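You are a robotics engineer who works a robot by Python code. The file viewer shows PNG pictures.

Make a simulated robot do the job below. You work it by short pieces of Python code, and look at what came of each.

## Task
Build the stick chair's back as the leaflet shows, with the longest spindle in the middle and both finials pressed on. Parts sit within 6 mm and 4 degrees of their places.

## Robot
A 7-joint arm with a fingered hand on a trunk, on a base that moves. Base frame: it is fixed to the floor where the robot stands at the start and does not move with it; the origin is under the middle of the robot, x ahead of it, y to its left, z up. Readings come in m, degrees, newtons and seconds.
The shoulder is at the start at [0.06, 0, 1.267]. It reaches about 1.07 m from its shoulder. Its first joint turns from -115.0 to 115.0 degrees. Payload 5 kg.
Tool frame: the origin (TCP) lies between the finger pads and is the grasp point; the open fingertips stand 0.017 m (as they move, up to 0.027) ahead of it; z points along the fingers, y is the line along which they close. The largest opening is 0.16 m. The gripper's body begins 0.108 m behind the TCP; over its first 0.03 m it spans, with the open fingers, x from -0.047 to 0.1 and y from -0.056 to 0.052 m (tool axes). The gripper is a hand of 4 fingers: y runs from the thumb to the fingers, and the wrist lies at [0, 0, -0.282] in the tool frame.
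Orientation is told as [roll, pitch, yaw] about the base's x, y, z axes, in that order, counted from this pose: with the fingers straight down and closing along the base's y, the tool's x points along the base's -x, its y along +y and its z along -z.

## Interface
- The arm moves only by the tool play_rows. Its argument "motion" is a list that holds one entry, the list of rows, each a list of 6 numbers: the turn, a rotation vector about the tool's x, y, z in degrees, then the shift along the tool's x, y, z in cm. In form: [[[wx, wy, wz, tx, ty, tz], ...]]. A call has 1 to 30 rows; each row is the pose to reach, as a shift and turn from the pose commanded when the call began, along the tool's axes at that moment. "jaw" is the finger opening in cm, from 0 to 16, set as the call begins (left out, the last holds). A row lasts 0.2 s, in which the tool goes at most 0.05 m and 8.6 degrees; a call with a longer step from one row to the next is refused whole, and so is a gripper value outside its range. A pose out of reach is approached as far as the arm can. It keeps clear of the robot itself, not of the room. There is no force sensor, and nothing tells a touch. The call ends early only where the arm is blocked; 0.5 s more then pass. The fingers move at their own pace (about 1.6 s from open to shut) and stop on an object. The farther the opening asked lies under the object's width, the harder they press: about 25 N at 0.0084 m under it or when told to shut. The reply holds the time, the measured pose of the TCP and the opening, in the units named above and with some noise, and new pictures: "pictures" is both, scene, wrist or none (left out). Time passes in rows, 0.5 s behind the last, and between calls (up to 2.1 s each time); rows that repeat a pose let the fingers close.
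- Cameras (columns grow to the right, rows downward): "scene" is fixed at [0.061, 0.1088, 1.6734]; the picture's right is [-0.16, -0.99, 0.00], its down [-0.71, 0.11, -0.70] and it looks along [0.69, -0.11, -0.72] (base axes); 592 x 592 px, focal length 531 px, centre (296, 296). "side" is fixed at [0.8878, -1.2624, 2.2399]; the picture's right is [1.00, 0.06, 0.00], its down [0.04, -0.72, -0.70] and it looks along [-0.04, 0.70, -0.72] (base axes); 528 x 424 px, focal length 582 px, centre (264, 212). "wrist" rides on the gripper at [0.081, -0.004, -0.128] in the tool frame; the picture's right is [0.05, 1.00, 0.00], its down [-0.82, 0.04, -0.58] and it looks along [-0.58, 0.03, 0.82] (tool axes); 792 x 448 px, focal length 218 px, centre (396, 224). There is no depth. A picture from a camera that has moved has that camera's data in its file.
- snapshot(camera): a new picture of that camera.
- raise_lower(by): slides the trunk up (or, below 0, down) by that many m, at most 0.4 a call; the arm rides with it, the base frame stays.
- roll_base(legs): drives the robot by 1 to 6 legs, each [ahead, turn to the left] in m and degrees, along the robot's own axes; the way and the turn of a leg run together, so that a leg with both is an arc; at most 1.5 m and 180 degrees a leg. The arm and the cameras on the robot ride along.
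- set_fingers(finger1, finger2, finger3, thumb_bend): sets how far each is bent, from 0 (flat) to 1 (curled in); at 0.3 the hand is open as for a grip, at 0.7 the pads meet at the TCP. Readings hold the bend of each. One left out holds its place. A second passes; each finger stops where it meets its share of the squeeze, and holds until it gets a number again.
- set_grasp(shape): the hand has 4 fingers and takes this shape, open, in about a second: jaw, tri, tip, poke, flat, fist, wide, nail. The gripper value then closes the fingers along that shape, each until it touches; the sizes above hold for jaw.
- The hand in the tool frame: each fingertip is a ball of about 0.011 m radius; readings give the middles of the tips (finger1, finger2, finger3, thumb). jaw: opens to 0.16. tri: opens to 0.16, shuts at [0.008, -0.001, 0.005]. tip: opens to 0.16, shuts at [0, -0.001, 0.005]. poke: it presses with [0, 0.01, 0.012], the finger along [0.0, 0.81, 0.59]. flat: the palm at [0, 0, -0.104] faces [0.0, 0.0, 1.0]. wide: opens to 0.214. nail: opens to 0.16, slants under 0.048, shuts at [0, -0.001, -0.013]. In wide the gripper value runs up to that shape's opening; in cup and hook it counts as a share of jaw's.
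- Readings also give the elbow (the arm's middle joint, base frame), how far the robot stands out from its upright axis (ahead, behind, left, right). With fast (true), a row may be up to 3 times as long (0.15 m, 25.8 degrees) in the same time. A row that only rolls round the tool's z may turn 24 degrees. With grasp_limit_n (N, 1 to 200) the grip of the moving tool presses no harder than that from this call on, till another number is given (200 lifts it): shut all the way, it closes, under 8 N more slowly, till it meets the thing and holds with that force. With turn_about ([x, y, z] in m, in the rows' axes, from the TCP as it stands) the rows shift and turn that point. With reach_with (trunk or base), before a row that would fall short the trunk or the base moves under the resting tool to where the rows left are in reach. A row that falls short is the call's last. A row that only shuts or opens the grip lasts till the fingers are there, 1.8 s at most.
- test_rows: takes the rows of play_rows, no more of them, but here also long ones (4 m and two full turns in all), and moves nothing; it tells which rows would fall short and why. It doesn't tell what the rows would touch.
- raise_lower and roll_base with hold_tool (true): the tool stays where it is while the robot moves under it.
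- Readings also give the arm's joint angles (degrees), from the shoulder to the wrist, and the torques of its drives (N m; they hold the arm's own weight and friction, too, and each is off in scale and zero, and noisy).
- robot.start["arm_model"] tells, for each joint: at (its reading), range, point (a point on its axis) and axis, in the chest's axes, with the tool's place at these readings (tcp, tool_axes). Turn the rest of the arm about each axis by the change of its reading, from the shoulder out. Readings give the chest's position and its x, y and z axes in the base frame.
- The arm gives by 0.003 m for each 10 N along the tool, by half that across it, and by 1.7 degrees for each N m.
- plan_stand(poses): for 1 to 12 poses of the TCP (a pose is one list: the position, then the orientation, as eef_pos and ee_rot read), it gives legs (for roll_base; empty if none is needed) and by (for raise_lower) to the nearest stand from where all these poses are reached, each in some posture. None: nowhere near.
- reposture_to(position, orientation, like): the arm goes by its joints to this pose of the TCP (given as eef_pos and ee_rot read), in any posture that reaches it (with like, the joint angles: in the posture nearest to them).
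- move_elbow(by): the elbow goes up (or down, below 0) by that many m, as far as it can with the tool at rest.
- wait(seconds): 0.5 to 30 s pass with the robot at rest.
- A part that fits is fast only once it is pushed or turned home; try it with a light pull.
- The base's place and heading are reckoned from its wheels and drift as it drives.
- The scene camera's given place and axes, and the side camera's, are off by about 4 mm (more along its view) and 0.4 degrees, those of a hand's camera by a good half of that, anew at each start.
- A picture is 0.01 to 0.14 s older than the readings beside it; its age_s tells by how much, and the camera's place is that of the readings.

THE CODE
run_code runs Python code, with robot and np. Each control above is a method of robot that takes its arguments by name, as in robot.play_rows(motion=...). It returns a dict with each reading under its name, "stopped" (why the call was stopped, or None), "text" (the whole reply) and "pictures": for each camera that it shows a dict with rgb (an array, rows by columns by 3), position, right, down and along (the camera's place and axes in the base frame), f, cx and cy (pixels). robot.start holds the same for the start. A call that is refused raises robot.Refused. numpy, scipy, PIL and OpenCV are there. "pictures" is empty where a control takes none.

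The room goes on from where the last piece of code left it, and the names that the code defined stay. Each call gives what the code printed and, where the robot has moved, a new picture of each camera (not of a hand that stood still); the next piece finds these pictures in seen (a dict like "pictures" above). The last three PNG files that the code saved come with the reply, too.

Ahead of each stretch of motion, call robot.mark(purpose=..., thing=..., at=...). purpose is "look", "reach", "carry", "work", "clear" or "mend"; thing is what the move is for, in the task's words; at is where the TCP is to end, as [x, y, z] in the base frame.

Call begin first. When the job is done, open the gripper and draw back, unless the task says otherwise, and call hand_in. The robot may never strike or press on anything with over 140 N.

Request:
begin()

```text
The code runs in /workdir/runs/start0.
clock: 0.0
eef_pos: [0.4462, -0.2698, 1.1103]
ee_rot: [0.0, 0.0, 0.1]
opening: 0.1598
shape: jaw
bend: [0.3, 0.3, 0.3, 0.3]
fingertips: [[0.0295, 0.0902, 0.007], [-0.0001, 0.0899, 0.0068], [-0.03, 0.0898, 0.0067], [0.0002, -0.0918, 0.0042]]
joint angles: [37.4, 17.1, 2.8, 114.7, -16.1, 56.3, -139.0]
joint torques: [0.26, -18.88, -0.14, -10.87, -0.12, 0.17, -0.12]
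elbow: [0.1824, -0.0928, 1.6224]
trunk travel left (down, up): [-0.876, 0.114]
robot x, y, heading: [0.0014, 0.0015, 0.2]
stands out: [0.513, 0.302, 0.345, 0.378]
chest position: [-0.0002, -0.0005, 1.267]
chest axes: [[1.0, 0.0, 0.0], [0.0, 1.0, 0.0], [0.0, 0.0, 1.0]]
at 0 s; pictures: scene, wrist, side
```

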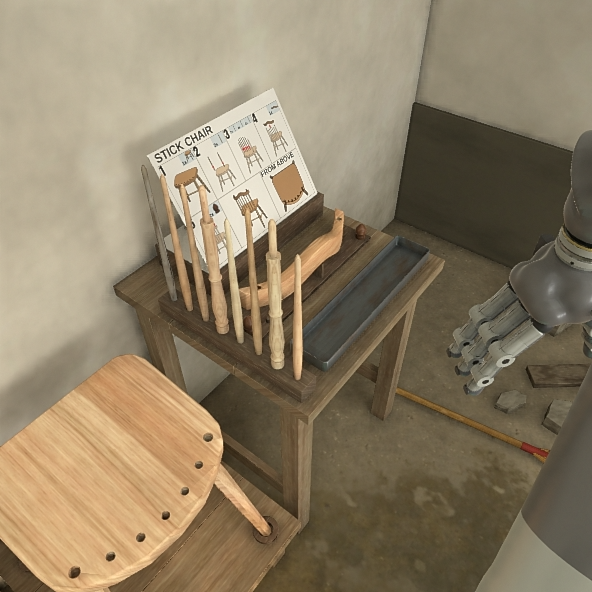

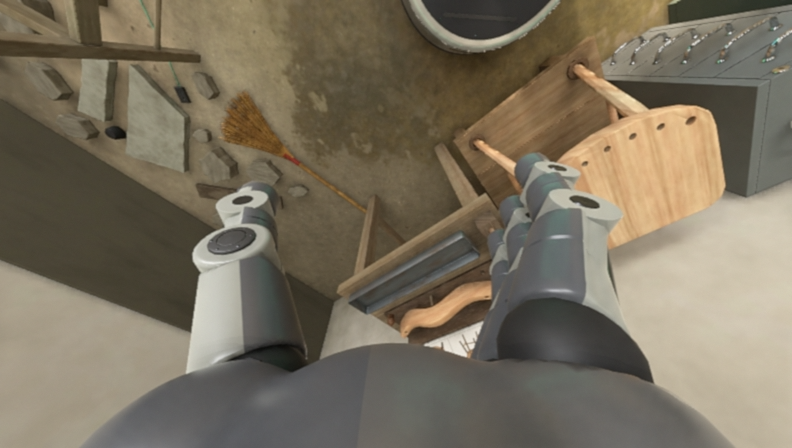

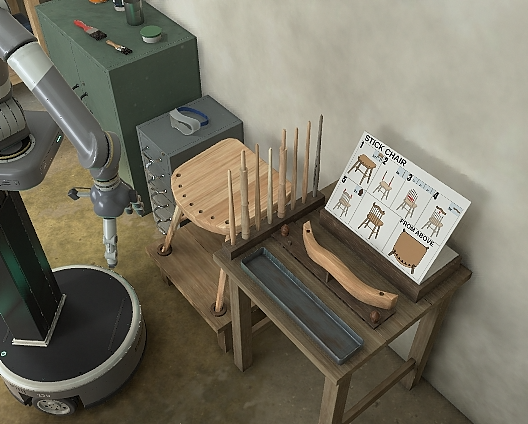

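```python
from PIL import Image
import cv2, json
print({k:(v if k!='pictures' else None) for k,v in robot.start.items()})
P=robot.start['pictures']
for c in P: print(c,{k:v for k,v in P[c].items() if k!='rgb'})
def crop(rgb,box,s,name):
    im=Image.fromarray(rgb).crop(box); im=im.resize((int(im.width*s),int(im.height*s)),Image.LANCZOS); im.save(name)
crop(P['scene']['rgb'],(135,80,335,280),6,'a.png')
crop(P['side']['rgb'],(320,125,480,295),7,'b.png')
```

```text
{'stopped': None, 'text': 'clock: 0.0\neef_pos: [0.4462, -0.2698, 1.1103]\nee_rot: [0.0, 0.0, 0.1]\nopening: 0.1598\nshape: jaw\nbend: [0.3, 0.3, 0.3, 0.3]\nfingertips: [[0.0295, 0.0902, 0.007], [-0.0001, 0.0899, 0.0068], [-0.03, 0.0898, 0.0067], [0.0002, -0.0918, 0.0042]]\njoint angles: [37.4, 17.1, 2.8, 114.7, -16.1, 56.3, -139.0]\njoint torques: [0.26, -18.88, -0.14, -10.87, -0.12, 0.17, -0.12]\nelbow: [0.1824, -0.0928, 1.6224]\ntrunk travel left (down, up): [-0.876, 0.114]\nrobot x, y, heading: [0.0014, 0.0015, 0.2]\nstands out: [0.513, 0.302, 0.345, 0.378]\nchest position: [-0.0002, -0.0005, 1.267]\nchest axes: [[1.0, 0.0, 0.0], [0.0, 1.0, 0.0], [0.0, 0.0, 1.0]]', 'clock': 0.0, 'eef_pos': [0.4462, -0.2698, 1.1103], 'ee_rot': [0.0, 0.0, 0.1], 'opening': 0.1598, 'shape': 'jaw', 'bend': [0.3, 0.3, 0.3, 0.3], 'fingertips': [[0.0295, 0.0902, 0.007], [-0.0001, 0.0899, 0.0068], [-0.03, 0.0898, 0.0067], [0.0002, -0.0918, 0.0042]], 'joint angles': [37.4, 17.1, 2.8, 114.7, -16.1, 56.3, -139.0], 'joint torques': [0.26, -18.88, -0.14, -10.87, -0.12, 0.17, -0.12], 'elbow': [0.1824, -0.0928, 1.6224], 'trunk travel left (down, up)': [-0.876, 0.114], 'robot x, y, heading': [0.0014, 0.0015, 0.2], 'stands out': [0.513, 0.302, 0.345, 0.378], 'chest position': [-0.0002, -0.0005, 1.267], 'chest axes': [[1.0, 0.0, 0.0], [0.0, 1.0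, 0.0], [0.0, 0.0, 1.0]], 'pictures': None, 'arm_model': {'at': [37.42, 17.12, 2.76, 114.66, -16.06, 56.32, -139.05], 'range': [[-112.0, 112.0], [-18.0, 155.0], [-147.0, 147.0], [2.0, 147.0], [-164.0, 164.0], [-164.0, 164.0], [-172.0, 172.0]], 'point': [[0.06, 0.0, -0.0999], [0.0599, 0.0, 0.0001], [0.0871, -0.0207, 0.111], [0.1815, -0.0906, 0.3582], [0.2806, -0.1585, 0.3039], [0.4459, -0.2702, 0.1259], [0.4459, -0.2702, 0.0559]], 'axis': [[0.0, 0.0, -1.0], [0.6077, 0.7942, 0.0], [0.2337, -0.1789, 0.9557], [0.5704, 0.8212, 0.0142], [0.6181, -0.4178, -0.6659], [0.6543, 0.5675, -0.4999], [0.0002, 0.0002, -1.0]], 'slides': [False, False, False, False, False, False, False], 'tcp': [0.4459, -0.2702, -0.1558], 'tool_axes': [[-1.0, 0.0002, -0.0002], [0.0002, 1.0, 0.0002], [0.0002, 0.0002, -1.0]]}}
scene {'position': array([0.061 , 0.1088, 1.6734]), 'right': array([-0.16  , -0.9871,  0.    ]), 'down': array([-0.7088,  0.1149, -0.696 ]), 'along': array([ 0.687 , -0.1114, -0.718 ]), 'f': 530.9, 'cx': 296.0, 'cy': 296.0, 'age_s': 0.082}
wrist {'position': array([ 0.3639, -0.2762,  1.24  ]), 'right': array([-5.170e-02,  9.987e-01,  1.000e-04]), 'down': array([0.8151, 0.0422, 0.5777]), 'along': array([ 0.5769,  0.0301, -0.8162]), 'f': 217.7, 'cx': 396.0, 'cy': 224.0, 'age_s': 0.018}
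side {'position': array([ 0.8878, -1.2624,  2.2399]), 'right': array([0.9982, 0.0591, 0.    ]), 'down': array([ 0.0424, -0.7155, -0.6973]), 'along': array([-0.0412,  0.6961, -0.7168]), 'f': 582.5, 'cx': 264.0, 'cy': 212.0, 'age_s': 0.102}
at 0 s; pictures: a.png, b.png
```

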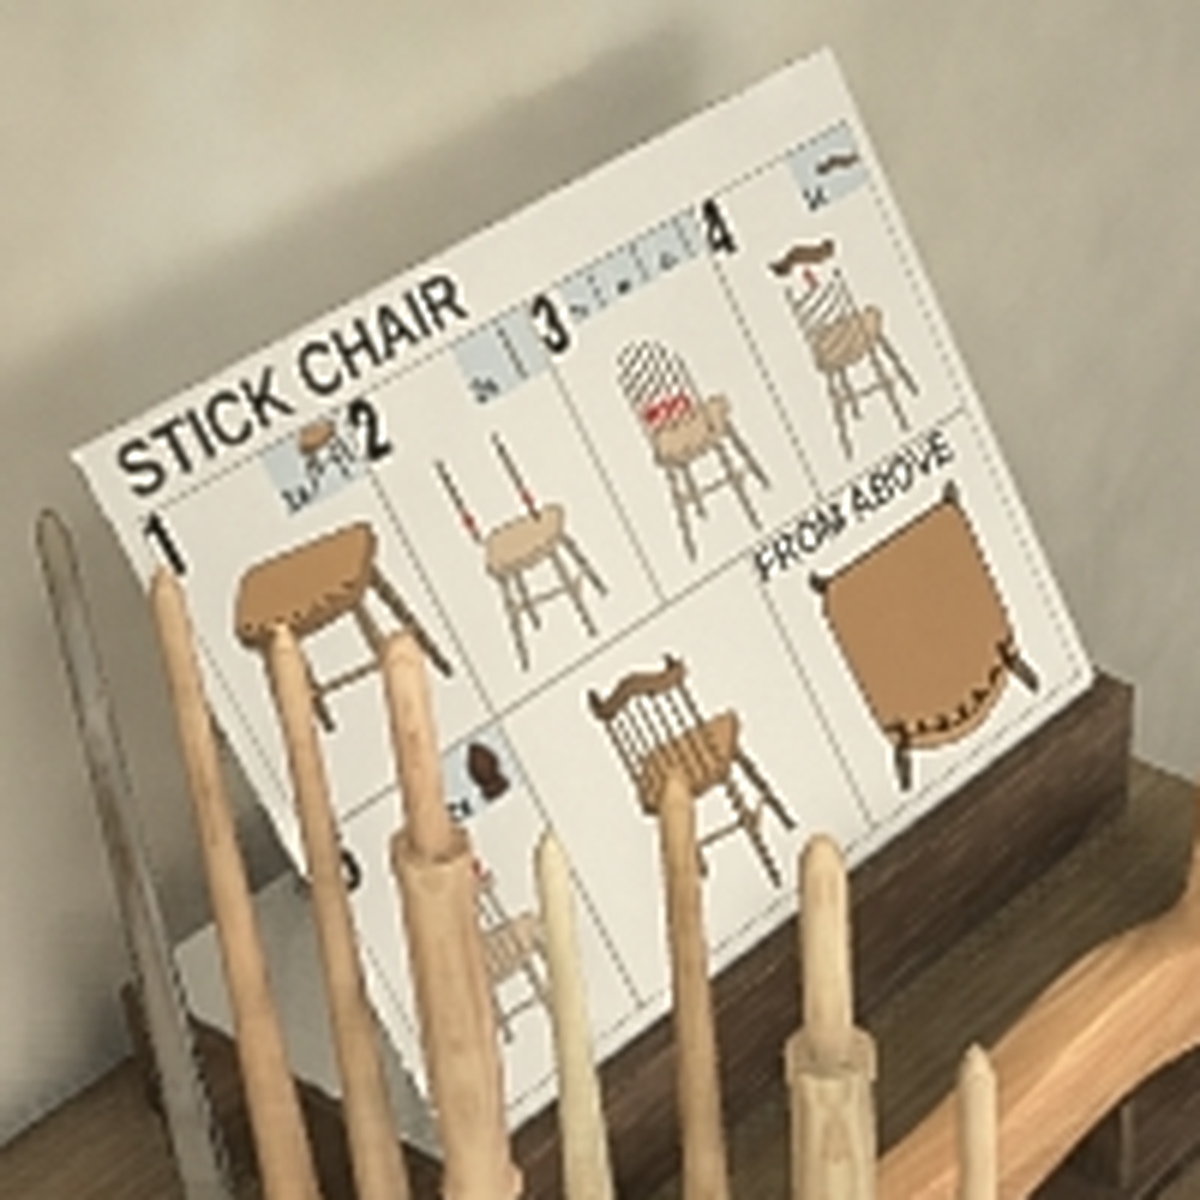

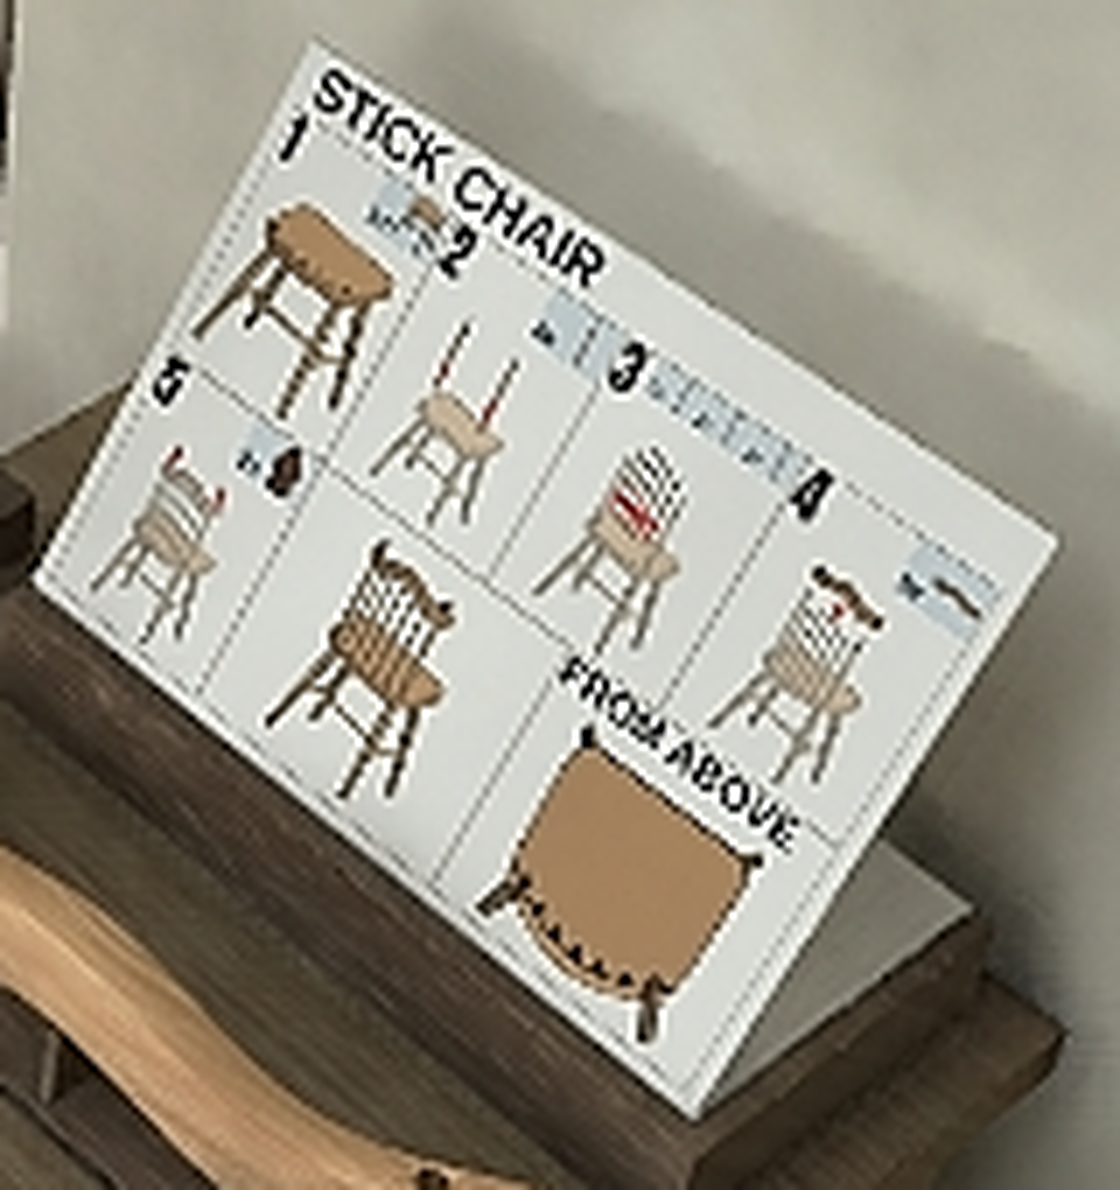

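```python
def avg(cam,n=8):
    ims=[];
    for i in range(n):
        r=robot.snapshot(camera=cam); p=r['pictures'][cam]; ims.append(p['rgb'].astype(np.float32))
    q=dict(p); q['rgb']=np.clip(np.mean(ims,0)+0.5,0,255).astype(np.uint8); q['f32']=np.mean(ims,0); return q
S0=avg('scene',8); D0=avg('side',8)
crop(S0['rgb'],(120,140,400,420),4.5,'a.png')
crop(D0['rgb'],(160,100,420,360),5,'b.png')
crop(S0['rgb'],(0,340,280,592),4.5,'c.png')
print(robot.snapshot(camera='scene')['text'])
```

```text
taken
at 0 s; pictures: a.png, b.png, c.png
```

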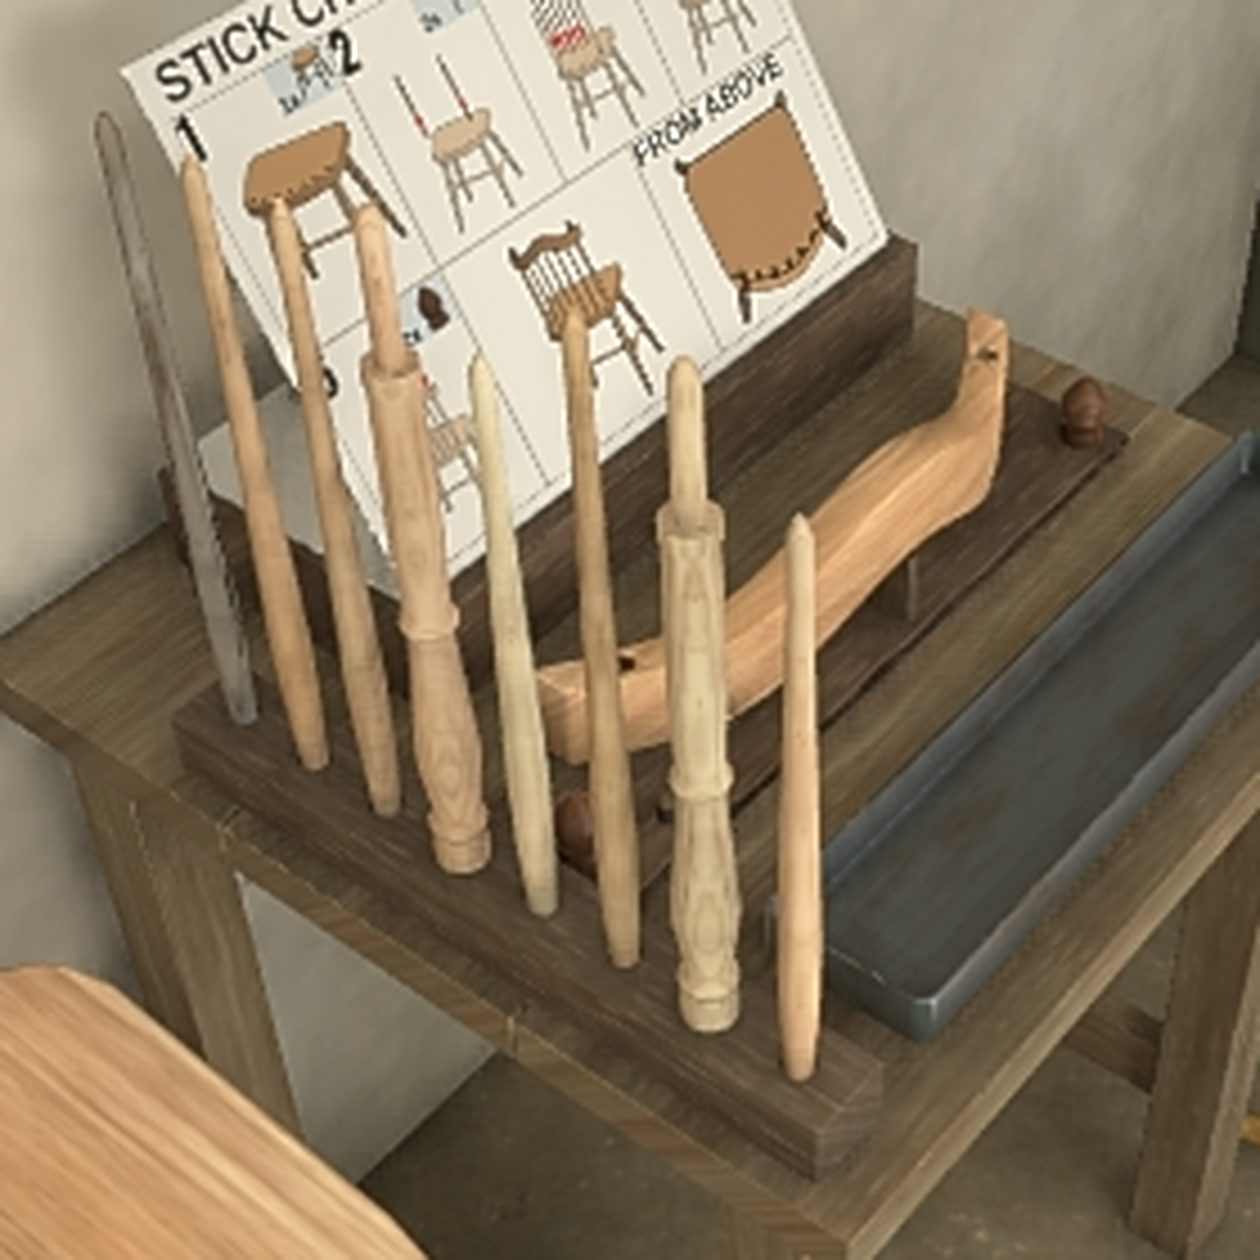

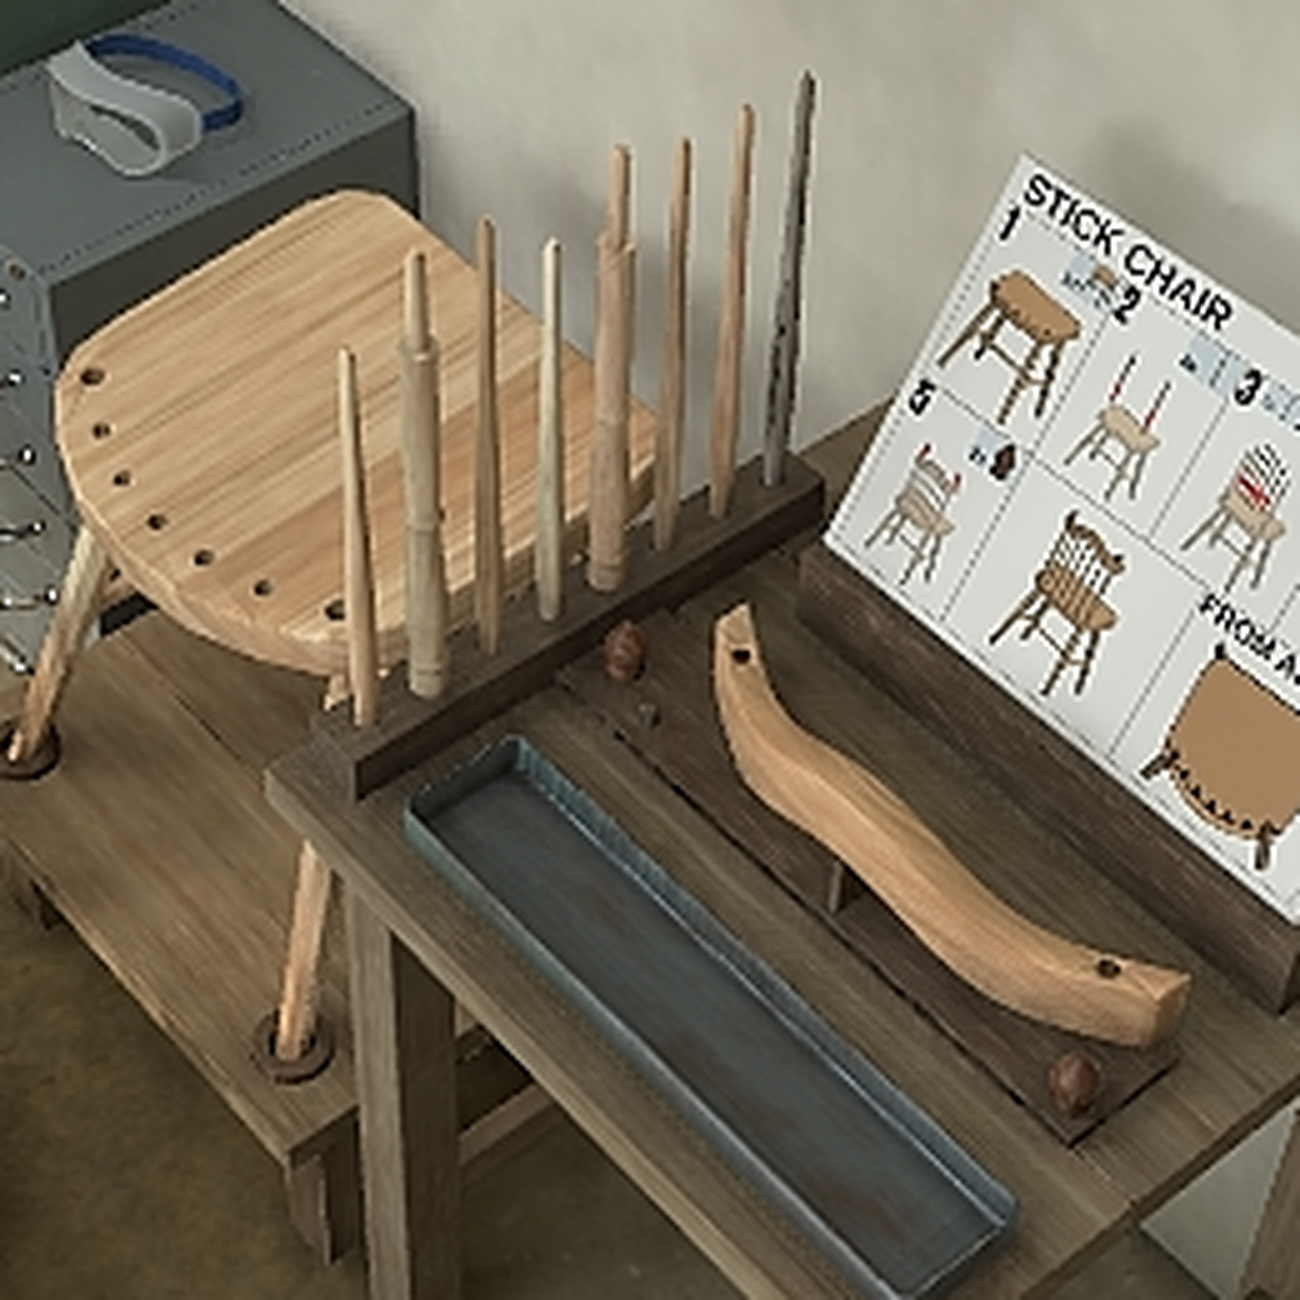

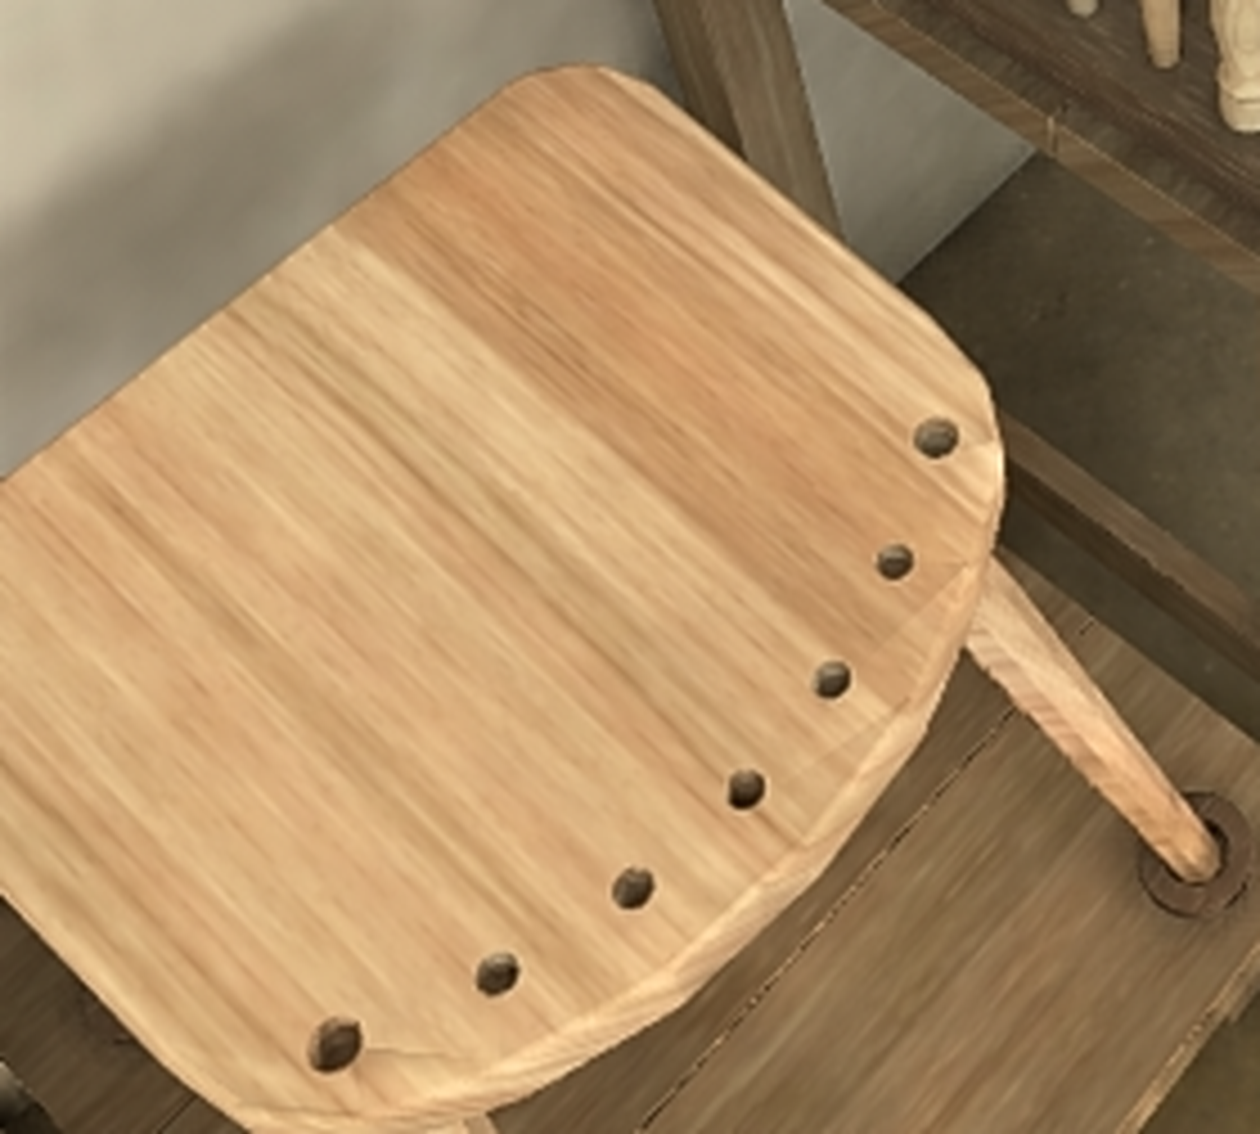

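```python
def ray(c,u,v):
    d=np.array(c['along'])+np.array(c['right'])*(u-c['cx'])/c['f']+np.array(c['down'])*(v-c['cy'])/c['f']
    return np.array(c['position']),d/np.linalg.norm(d)
def proj(c,p):
    d=np.asarray(p,float)-np.array(c['position']); z=d@np.array(c['along'])
    return np.stack([c['cx']+c['f']*(d@np.array(c['right']))/z, c['cy']+c['f']*(d@np.array(c['down']))/z],-1)
def tri(obs):
    A=np.zeros((3,3));b=np.zeros(3)
    R=[ray(c,*uv) for c,uv in obs]
    for o,d in R:
        M=np.eye(3)-np.outer(d,d);A+=M;b+=M@o
    p=np.linalg.solve(A,b)
    return p,[float(np.linalg.norm(np.cross(p-o,d))) for o,d in R]
def onz(c,uv,z):
    o,d=ray(c,*uv); return o+d*(z-o[2])/d[2]
np.set_printoptions(precision=4,suppress=True,linewidth=160)
sa=lambda X,Y:(120+X/4.5,140+Y/4.5)
sb=lambda X,Y:(160+X/5,100+Y/5)
sc=lambda X,Y:(0+X/4.5,340+Y/4.5)
st={'G':[(103,113),(243,718),(809,70),(772,481)],
'S2':[(190,157),(316,762),(747,103),(719,513)],
'S3':[(279,198),(386,808),(685,137),(663,546)],
'P1':[(368,205),(462,856),(621,146),(605,580)],
'S4':[(478,352),(542,905),(553,238),(549,614)],
'S5':[(574,305),(624,957),(485,216),(490,648)],
'P2':[(682,357),(708,1012),(415,250),(428,686)],
'S6':[(800,513),(800,1070),(346,346),(365,720)]}
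for k,v in st.items():
    t,e=tri([(S0,sa(*v[0])),(D0,sb(*v[2]))]); b,e2=tri([(S0,sa(*v[1])),(D0,sb(*v[3]))])
    print(k,t,np.round(e,4),b,np.round(e2,4),np.linalg.norm(t-b))
hs=[(936,438),(895,562),(832,679),(745,789),(632,888),(497,973),(336,1045)]
hd=[(335,609),(262,587),(204,557),(156,521),(121,478),(101,430),(92,376)]
for a,b in zip(hs,hd):
    print(tri([(S0,sc(*a)),(D0,sb(*b))]))
print('rail holes',tri([(S0,sa(627,662)),(D0,sb(741,655))]),tri([(S0,sa(987,354)),(D0,sb(1108,968))]))
print('finials',tri([(S0,sa(1084,405)),(D0,sb(1076,1080))]),tri([(S0,sa(578,820)),(D0,sb(625,648))]))
```

```text
G [0.9798 0.258  1.1256] [0.0052 0.0052] [0.9778 0.2598 0.7588] [0.0059 0.0059] 0.3668247222330553
S2 [0.9405 0.2213 1.1254] [0.0053 0.0053] [0.9392 0.2226 0.76  ] [0.0066 0.0066] 0.36540736129126583
S3 [0.9025 0.1848 1.126 ] [0.0045 0.0045] [0.9001 0.1875 0.7603] [0.006 0.006] 0.36566175985151866
P1 [0.8634 0.1484 1.1451] [0.0047 0.0047] [0.8603 0.1509 0.7614] [0.0057 0.0057] 0.38365007899464554
S4 [0.8238 0.1131 1.1   ] [0.0052 0.0052] [0.8222 0.1145 0.7624] [0.0064 0.0064] 0.3376205490931042
S5 [0.7853 0.0759 1.1459] [0.0048 0.0048] [0.7831 0.0786 0.7637] [0.007 0.007] 0.38219672997850046
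P2 [0.7466 0.0409 1.1471] [0.0049 0.0049] [0.7437 0.0427 0.7632] [0.0063 0.0063] 0.3839303649548983
S6 [0.7074 0.0047 1.1022] [0.0054 0.0054] [0.7033 0.0062 0.766 ] [0.0076 0.0076] 0.33622377396230335
(array([0.6577, 0.2065, 0.6587]), [0.007574890116906149, 0.007574890116906501])
(array([0.5999, 0.2283, 0.6559]), [0.007949280990795678, 0.007949280990795947])
(array([0.5511, 0.2583, 0.6537]), [0.008845066682904062, 0.008845066682904043])
(array([0.5088, 0.2959, 0.6525]), [0.008753723206260708, 0.008753723206260782])
(array([0.4748, 0.3416, 0.6524]), [0.008538846854833538, 0.008538846854833783])
(array([0.4502, 0.3947, 0.652 ]), [0.009055570636883456, 0.009055570636883626])
(array([0.4328, 0.4559, 0.6527]), [0.009593976398471838, 0.009593976398471859])
rail holes (array([0.9541, 0.056 , 0.7924]), [0.0065516273380783726, 0.006551627338078685]) (array([ 1.1794, -0.1874,  0.7918]), [0.005620193666854008, 0.005620193666854443])
finials (array([ 1.1608, -0.2462,  0.7589]), [0.004490507682628353, 0.00449050768262813]) (array([0.8768, 0.0906, 0.7584]), [0.005066030062556692, 0.005066030062556545])
at 0 s; pictures: none, as the robot has not moved
```

```python
fa=lambda X,Y:(135+X/6,80+Y/6); fb=lambda X,Y:(320+X/7,125+Y/7)
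cs=[fa(70,451),fa(828,46),fa(1095,672)]
cd=[fb(313,38),fb(1057,541),fb(697,1117),fb(32,578)]
C=[tri([(S0,a),(D0,b)]) for a,b in zip(cs,cd)]
print(C)
A,B,Cc=[c[0] for c in C]; Dd=A+Cc-B
print(np.linalg.norm(B-A),np.linalg.norm(Cc-B))
W,H=1500,int(1500*np.linalg.norm(Cc-B)/np.linalg.norm(B-A))
off=np.array(cs[0])-proj(S0,A)
src=np.float32(cs+[tuple(proj(S0,Dd)+off)])-0.5
dst=np.float32([[0,0],[W,0],[W,H],[0,H]])
Image.fromarray(cv2.warpPerspective(S0['rgb'],cv2.getPerspectiveTransform(src,dst),(W,H),flags=cv2.INTER_CUBIC)).save('a.png')
Image.fromarray(cv2.warpPerspective(D0['rgb'],cv2.getPerspectiveTransform(np.float32(cd)-0.5,dst),(W,H),flags=cv2.INTER_CUBIC)).save('b.png')
W0=avg('wrist',6)
crop(W0['rgb'],(150,100,750,448),2.5,'c.png')
```

```text
[(array([1.1247, 0.2677, 1.0606]), [0.003969921458939598, 0.0039699214589396705]), (array([ 1.4088, -0.0468,  1.0598]), [0.003460713520208797, 0.0034607135202090063]), (array([ 1.2981, -0.1508,  0.7995]), [0.004307699787497061, 0.004307699787496989])]
0.4238388685252701 0.30132239514557085
at 0 s; pictures: a.png, b.png, c.png
```

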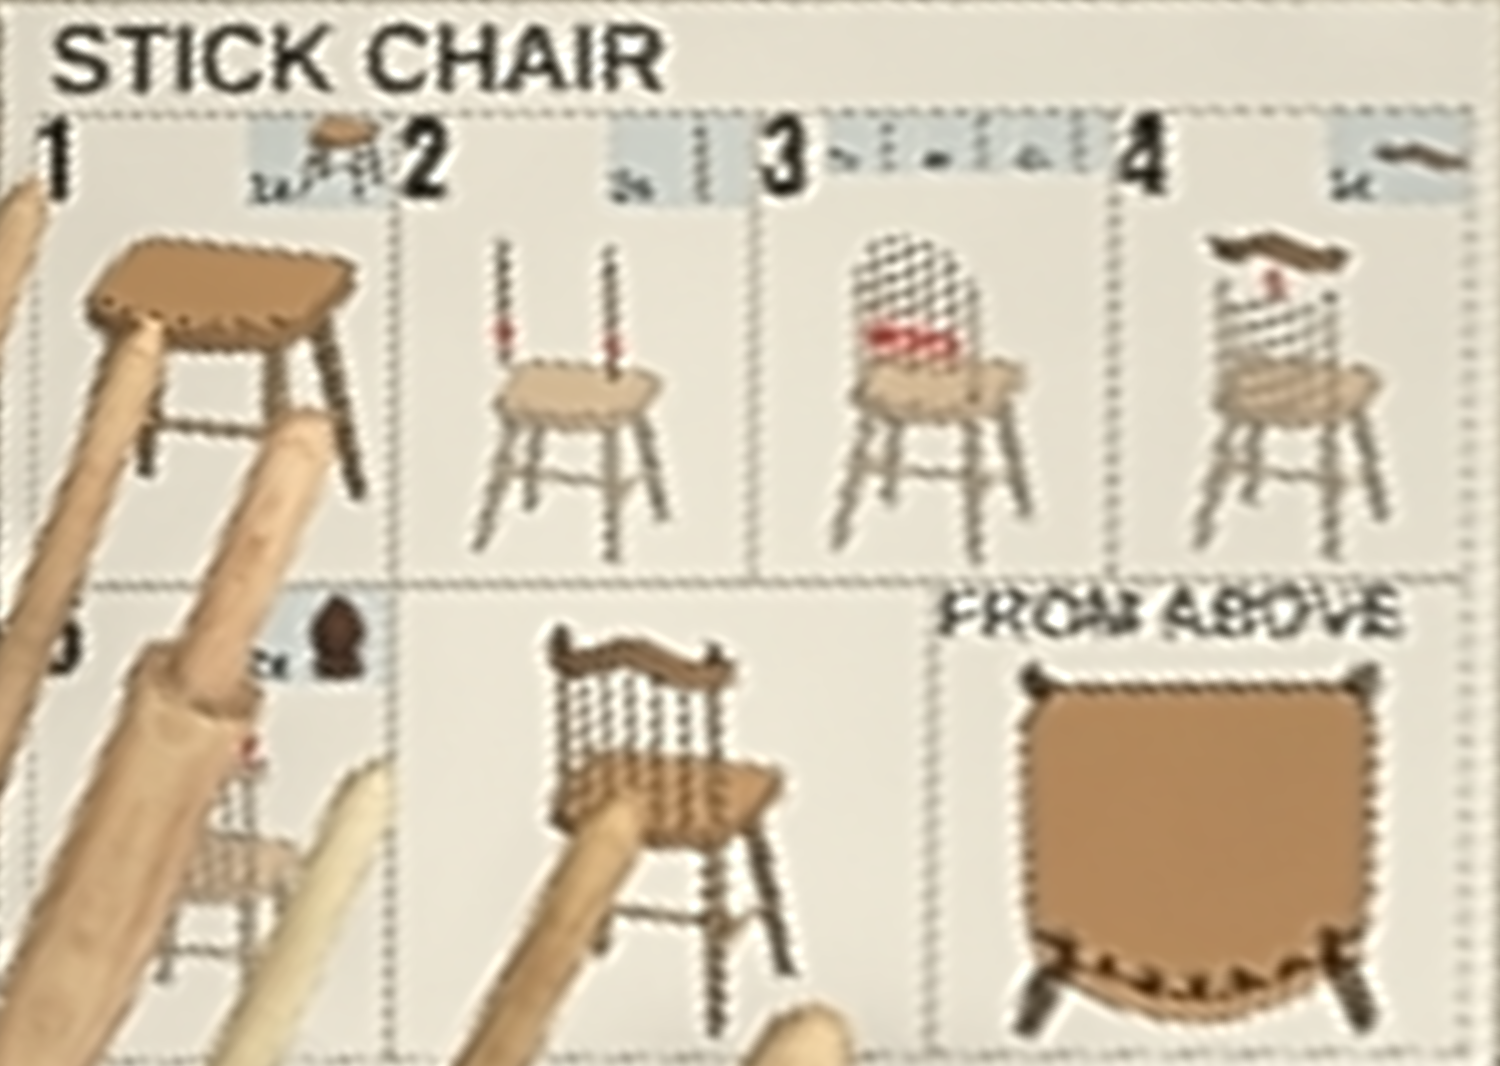

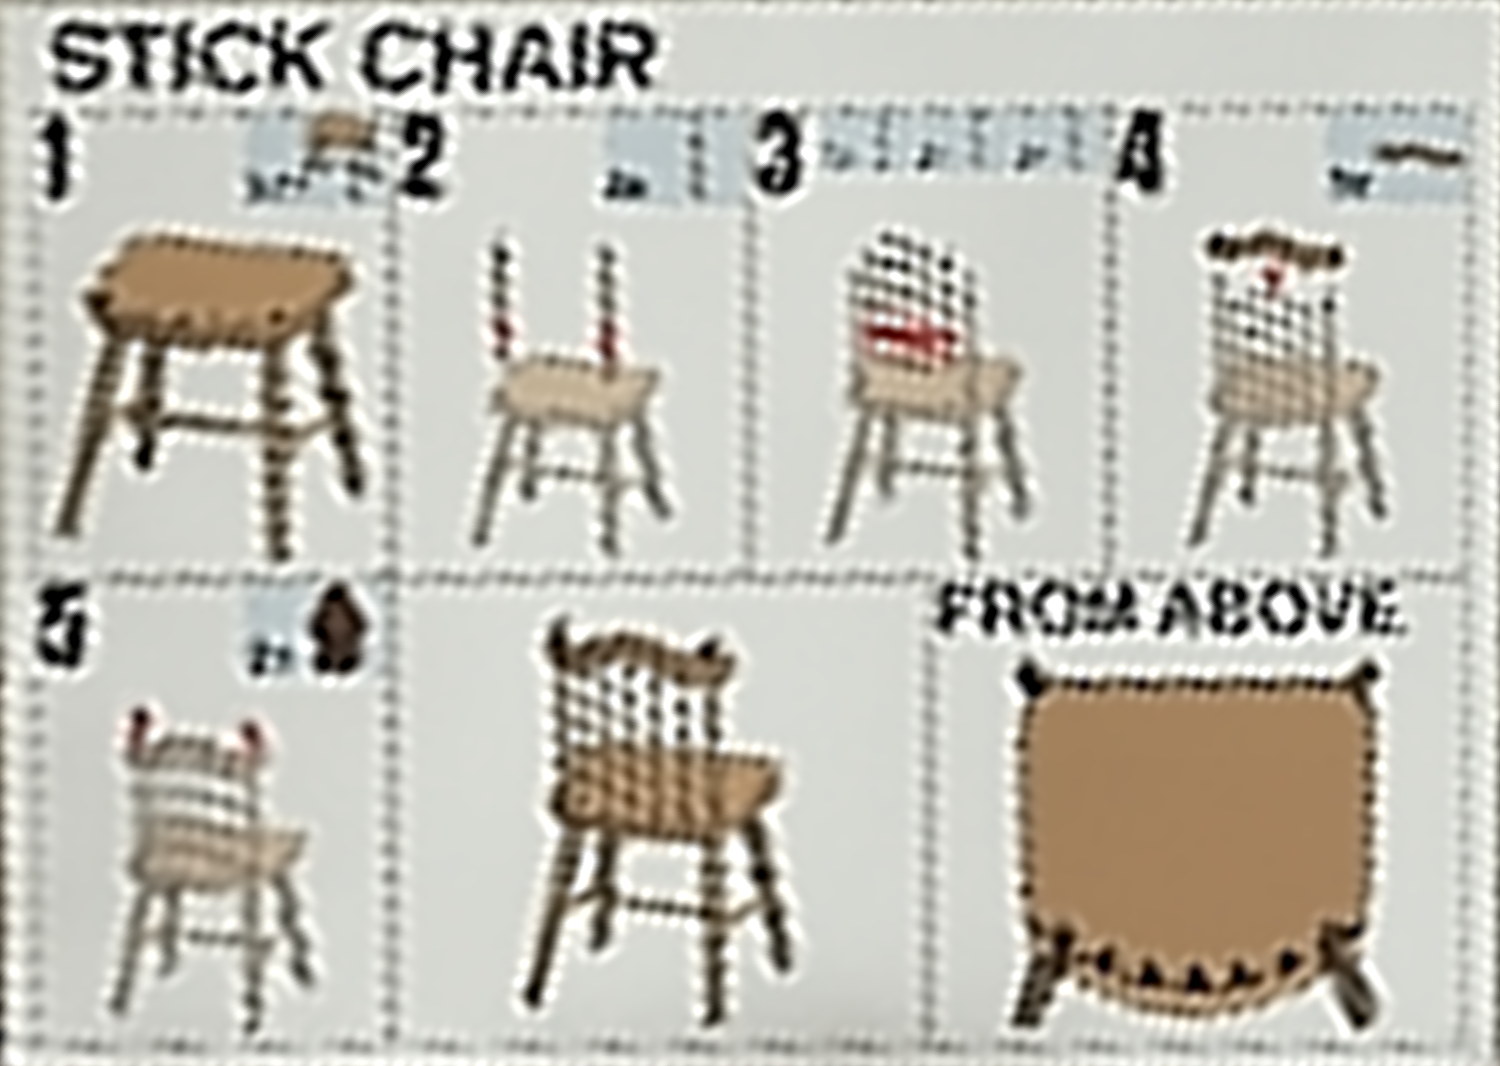

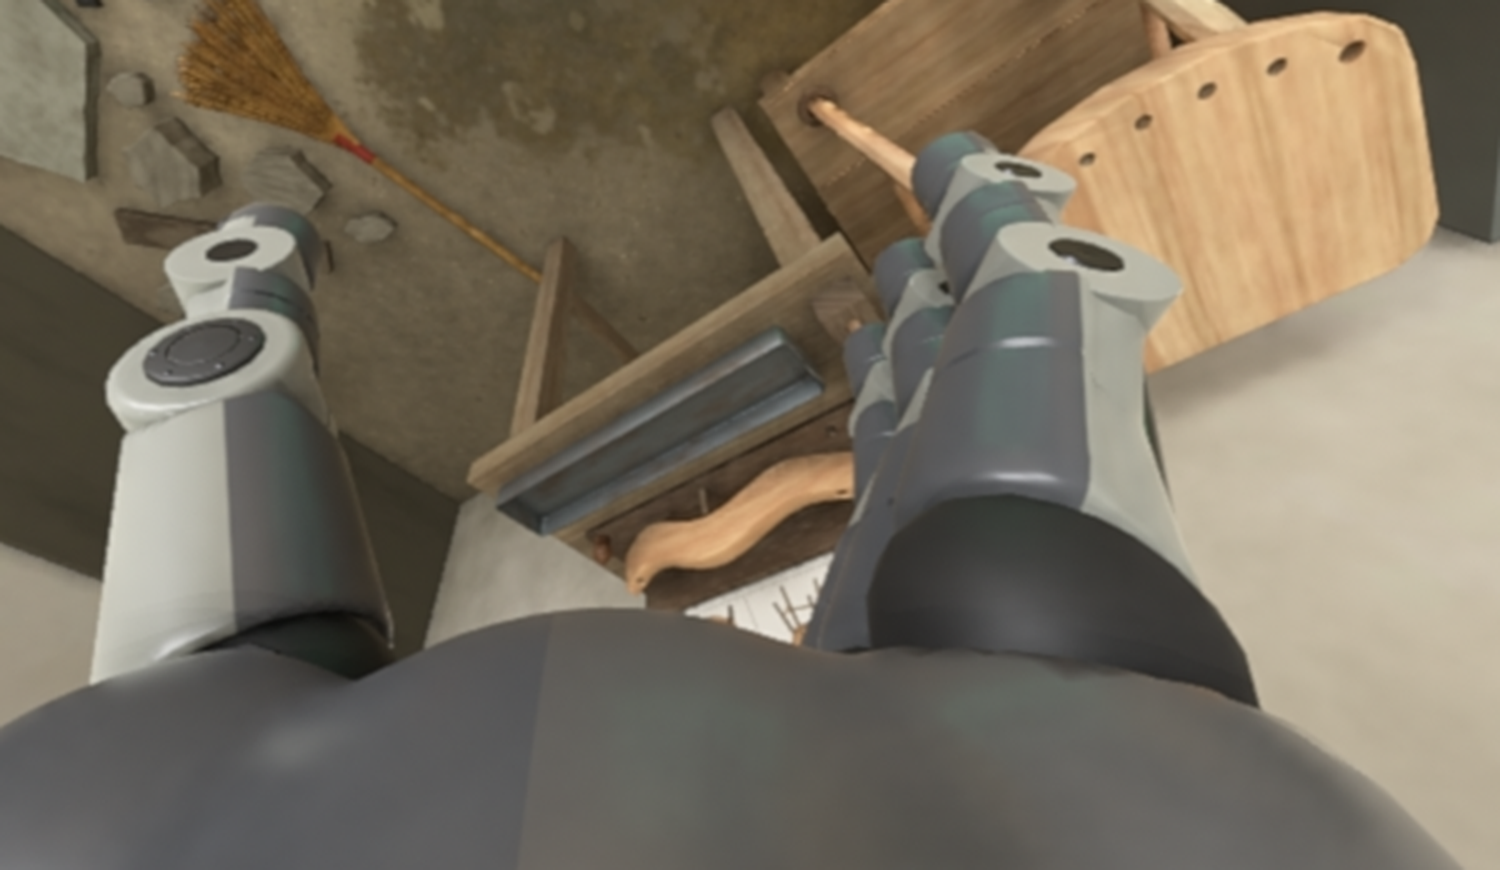

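```python
from scipy.ndimage import map_coordinates, gaussian_filter
from scipy.optimize import least_squares
from scipy.spatial.transform import Rotation as Rot
def img(c): return c['f32'] if 'f32' in c else c['rgb'].astype(np.float32)
def samp(I,uv):
    uv=np.asarray(uv); return map_coordinates(I,[uv[...,1]-0.5,uv[...,0]-0.5],order=1,mode='nearest')
def holefit(c,uv,R=7,frac=0.72):
    I=img(c)[...,0]; uv=np.array(uv,float)
    for it in range(3):
        pts=[]
        for a in np.arange(0,2*np.pi,np.pi/18):
            r=np.arange(0,R,0.1); d=np.array([np.cos(a),np.sin(a)]); p=samp(I,uv+r[:,None]*d)
            out=np.median(p[-15:]); lo=p.min()
            # outermost crossing
            k=np.where(p<out*0.8)[0]
            if len(k)==0: continue
            k=k[-1]; inn=p[max(0,k-12):k+1].min(); th=(out+inn)/2
            kk=np.where(p[:min(len(p),k+15)]<th)[0]
            if len(kk): pts.append(uv+(r[kk[-1]]+0.05)*d)
        e=cv2.fitEllipse(np.float32(pts)); uv=np.array(e[0])
    return uv,e[1]
wc=lambda X,Y:(150+X/2.5,100+Y/2.5)
hw={2:wc(1087,159),3:wc(1143,122),4:wc(1207,90),5:wc(1276,66),6:wc(1351,51)}
obs0={}
for i in range(7):
    a=holefit(S0,sc(*hs[i]),9); b=holefit(D0,sb(*hd[i]),4.5 if i else 3.2)
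    w=holefit(W0,hw[i],8) if i in hw else None
    print(i,a,b,w)
    obs0[i]=(a[0],b[0],None if w is None else w[0])
    if w is not None: print('   ',tri([(S0,a[0]),(W0,w[0])]),tri([(D0,b[0]),(W0,w[0])]))
crop(S0['rgb'],(420,220,592,420),6,'a.png')
crop(D0['rgb'],(0,150,270,424),4.5,'b.png')
crop(S0['rgb'],(180,380,420,592),5,'c.png')
```

```text
0 (array([208.1079, 437.3439]), (8.790352821350098, 9.940869331359863)) (array([227.2314, 222.1665]), (3.73531436920166, 4.021602153778076)) None
1 (array([198.9385, 464.9518]), (7.398062705993652, 8.578621864318848)) (array([212.5995, 217.6369]), (3.0896496772766113, 3.3578500747680664)) None
2 (array([184.9937, 491.1785]), (7.591897010803223, 8.903061866760254)) (array([200.7835, 211.5474]), (3.0116679668426514, 3.9511892795562744)) (array([585.0985, 163.6311]), (4.425164222717285, 6.739805698394775))
    (array([0.5446, 0.2529, 0.6553]), [0.0025539381636393486, 0.002553938163639033]) (array([0.5536, 0.2753, 0.6384]), [0.004120292471424542, 0.004120292471424891])
3 (array([165.7968, 515.5869]), (7.864638805389404, 9.077422142028809)) (array([191.4174, 204.4128]), (2.901803493499756, 3.671762466430664)) (array([607.3801, 148.8469]), (5.011631965637207, 7.667723178863525))
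    (array([0.5026, 0.2901, 0.6545]), [0.00276463009275729, 0.0027646300927572864]) (array([0.5111, 0.3173, 0.6333]), [0.0035267192455934837, 0.0035267192455934104])
4 (array([140.7207, 537.5065]), (8.374927520751953, 9.854717254638672)) (array([184.5137, 195.7231]), (2.804032802581787, 3.450974225997925)) (array([632.8331, 136.3405]), (5.130005359649658, 8.606837272644043))
    (array([0.4688, 0.3357, 0.6548]), [0.0026374196728287335, 0.00263741967282879]) (array([0.4761, 0.3681, 0.6297]), [0.0030784508344147803, 0.0030784508344146406])
5 (array([110.5608, 556.5864]), (8.388134002685547, 10.53305721282959)) (array([180.2894, 186.1088]), (2.8438122272491455, 3.39042067527771)) (array([660.9508, 126.6634]), (5.035048484802246, 9.450279235839844))
    (array([0.4426, 0.3877, 0.657 ]), [0.002616333097652434, 0.00261633309765236]) (array([0.4493, 0.4284, 0.6254]), [0.0019350219159371069, 0.0019350219159371988])
6 (array([ 74.5186, 572.4025]), (10.418781280517578, 13.493285179138184)) (array([178.4888, 175.3368]), (3.328538179397583, 4.945340156555176)) (array([690.85  , 120.5639]), (6.645712852478027, 11.948930740356445))
    (array([0.4251, 0.4481, 0.6587]), [0.002713887794280962, 0.0027138877942807227]) (array([0.4312, 0.4944, 0.6246]), [0.0010334941779077396, 0.00103349417790788])
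at 0 s; pictures: a.png, b.png, c.png
```

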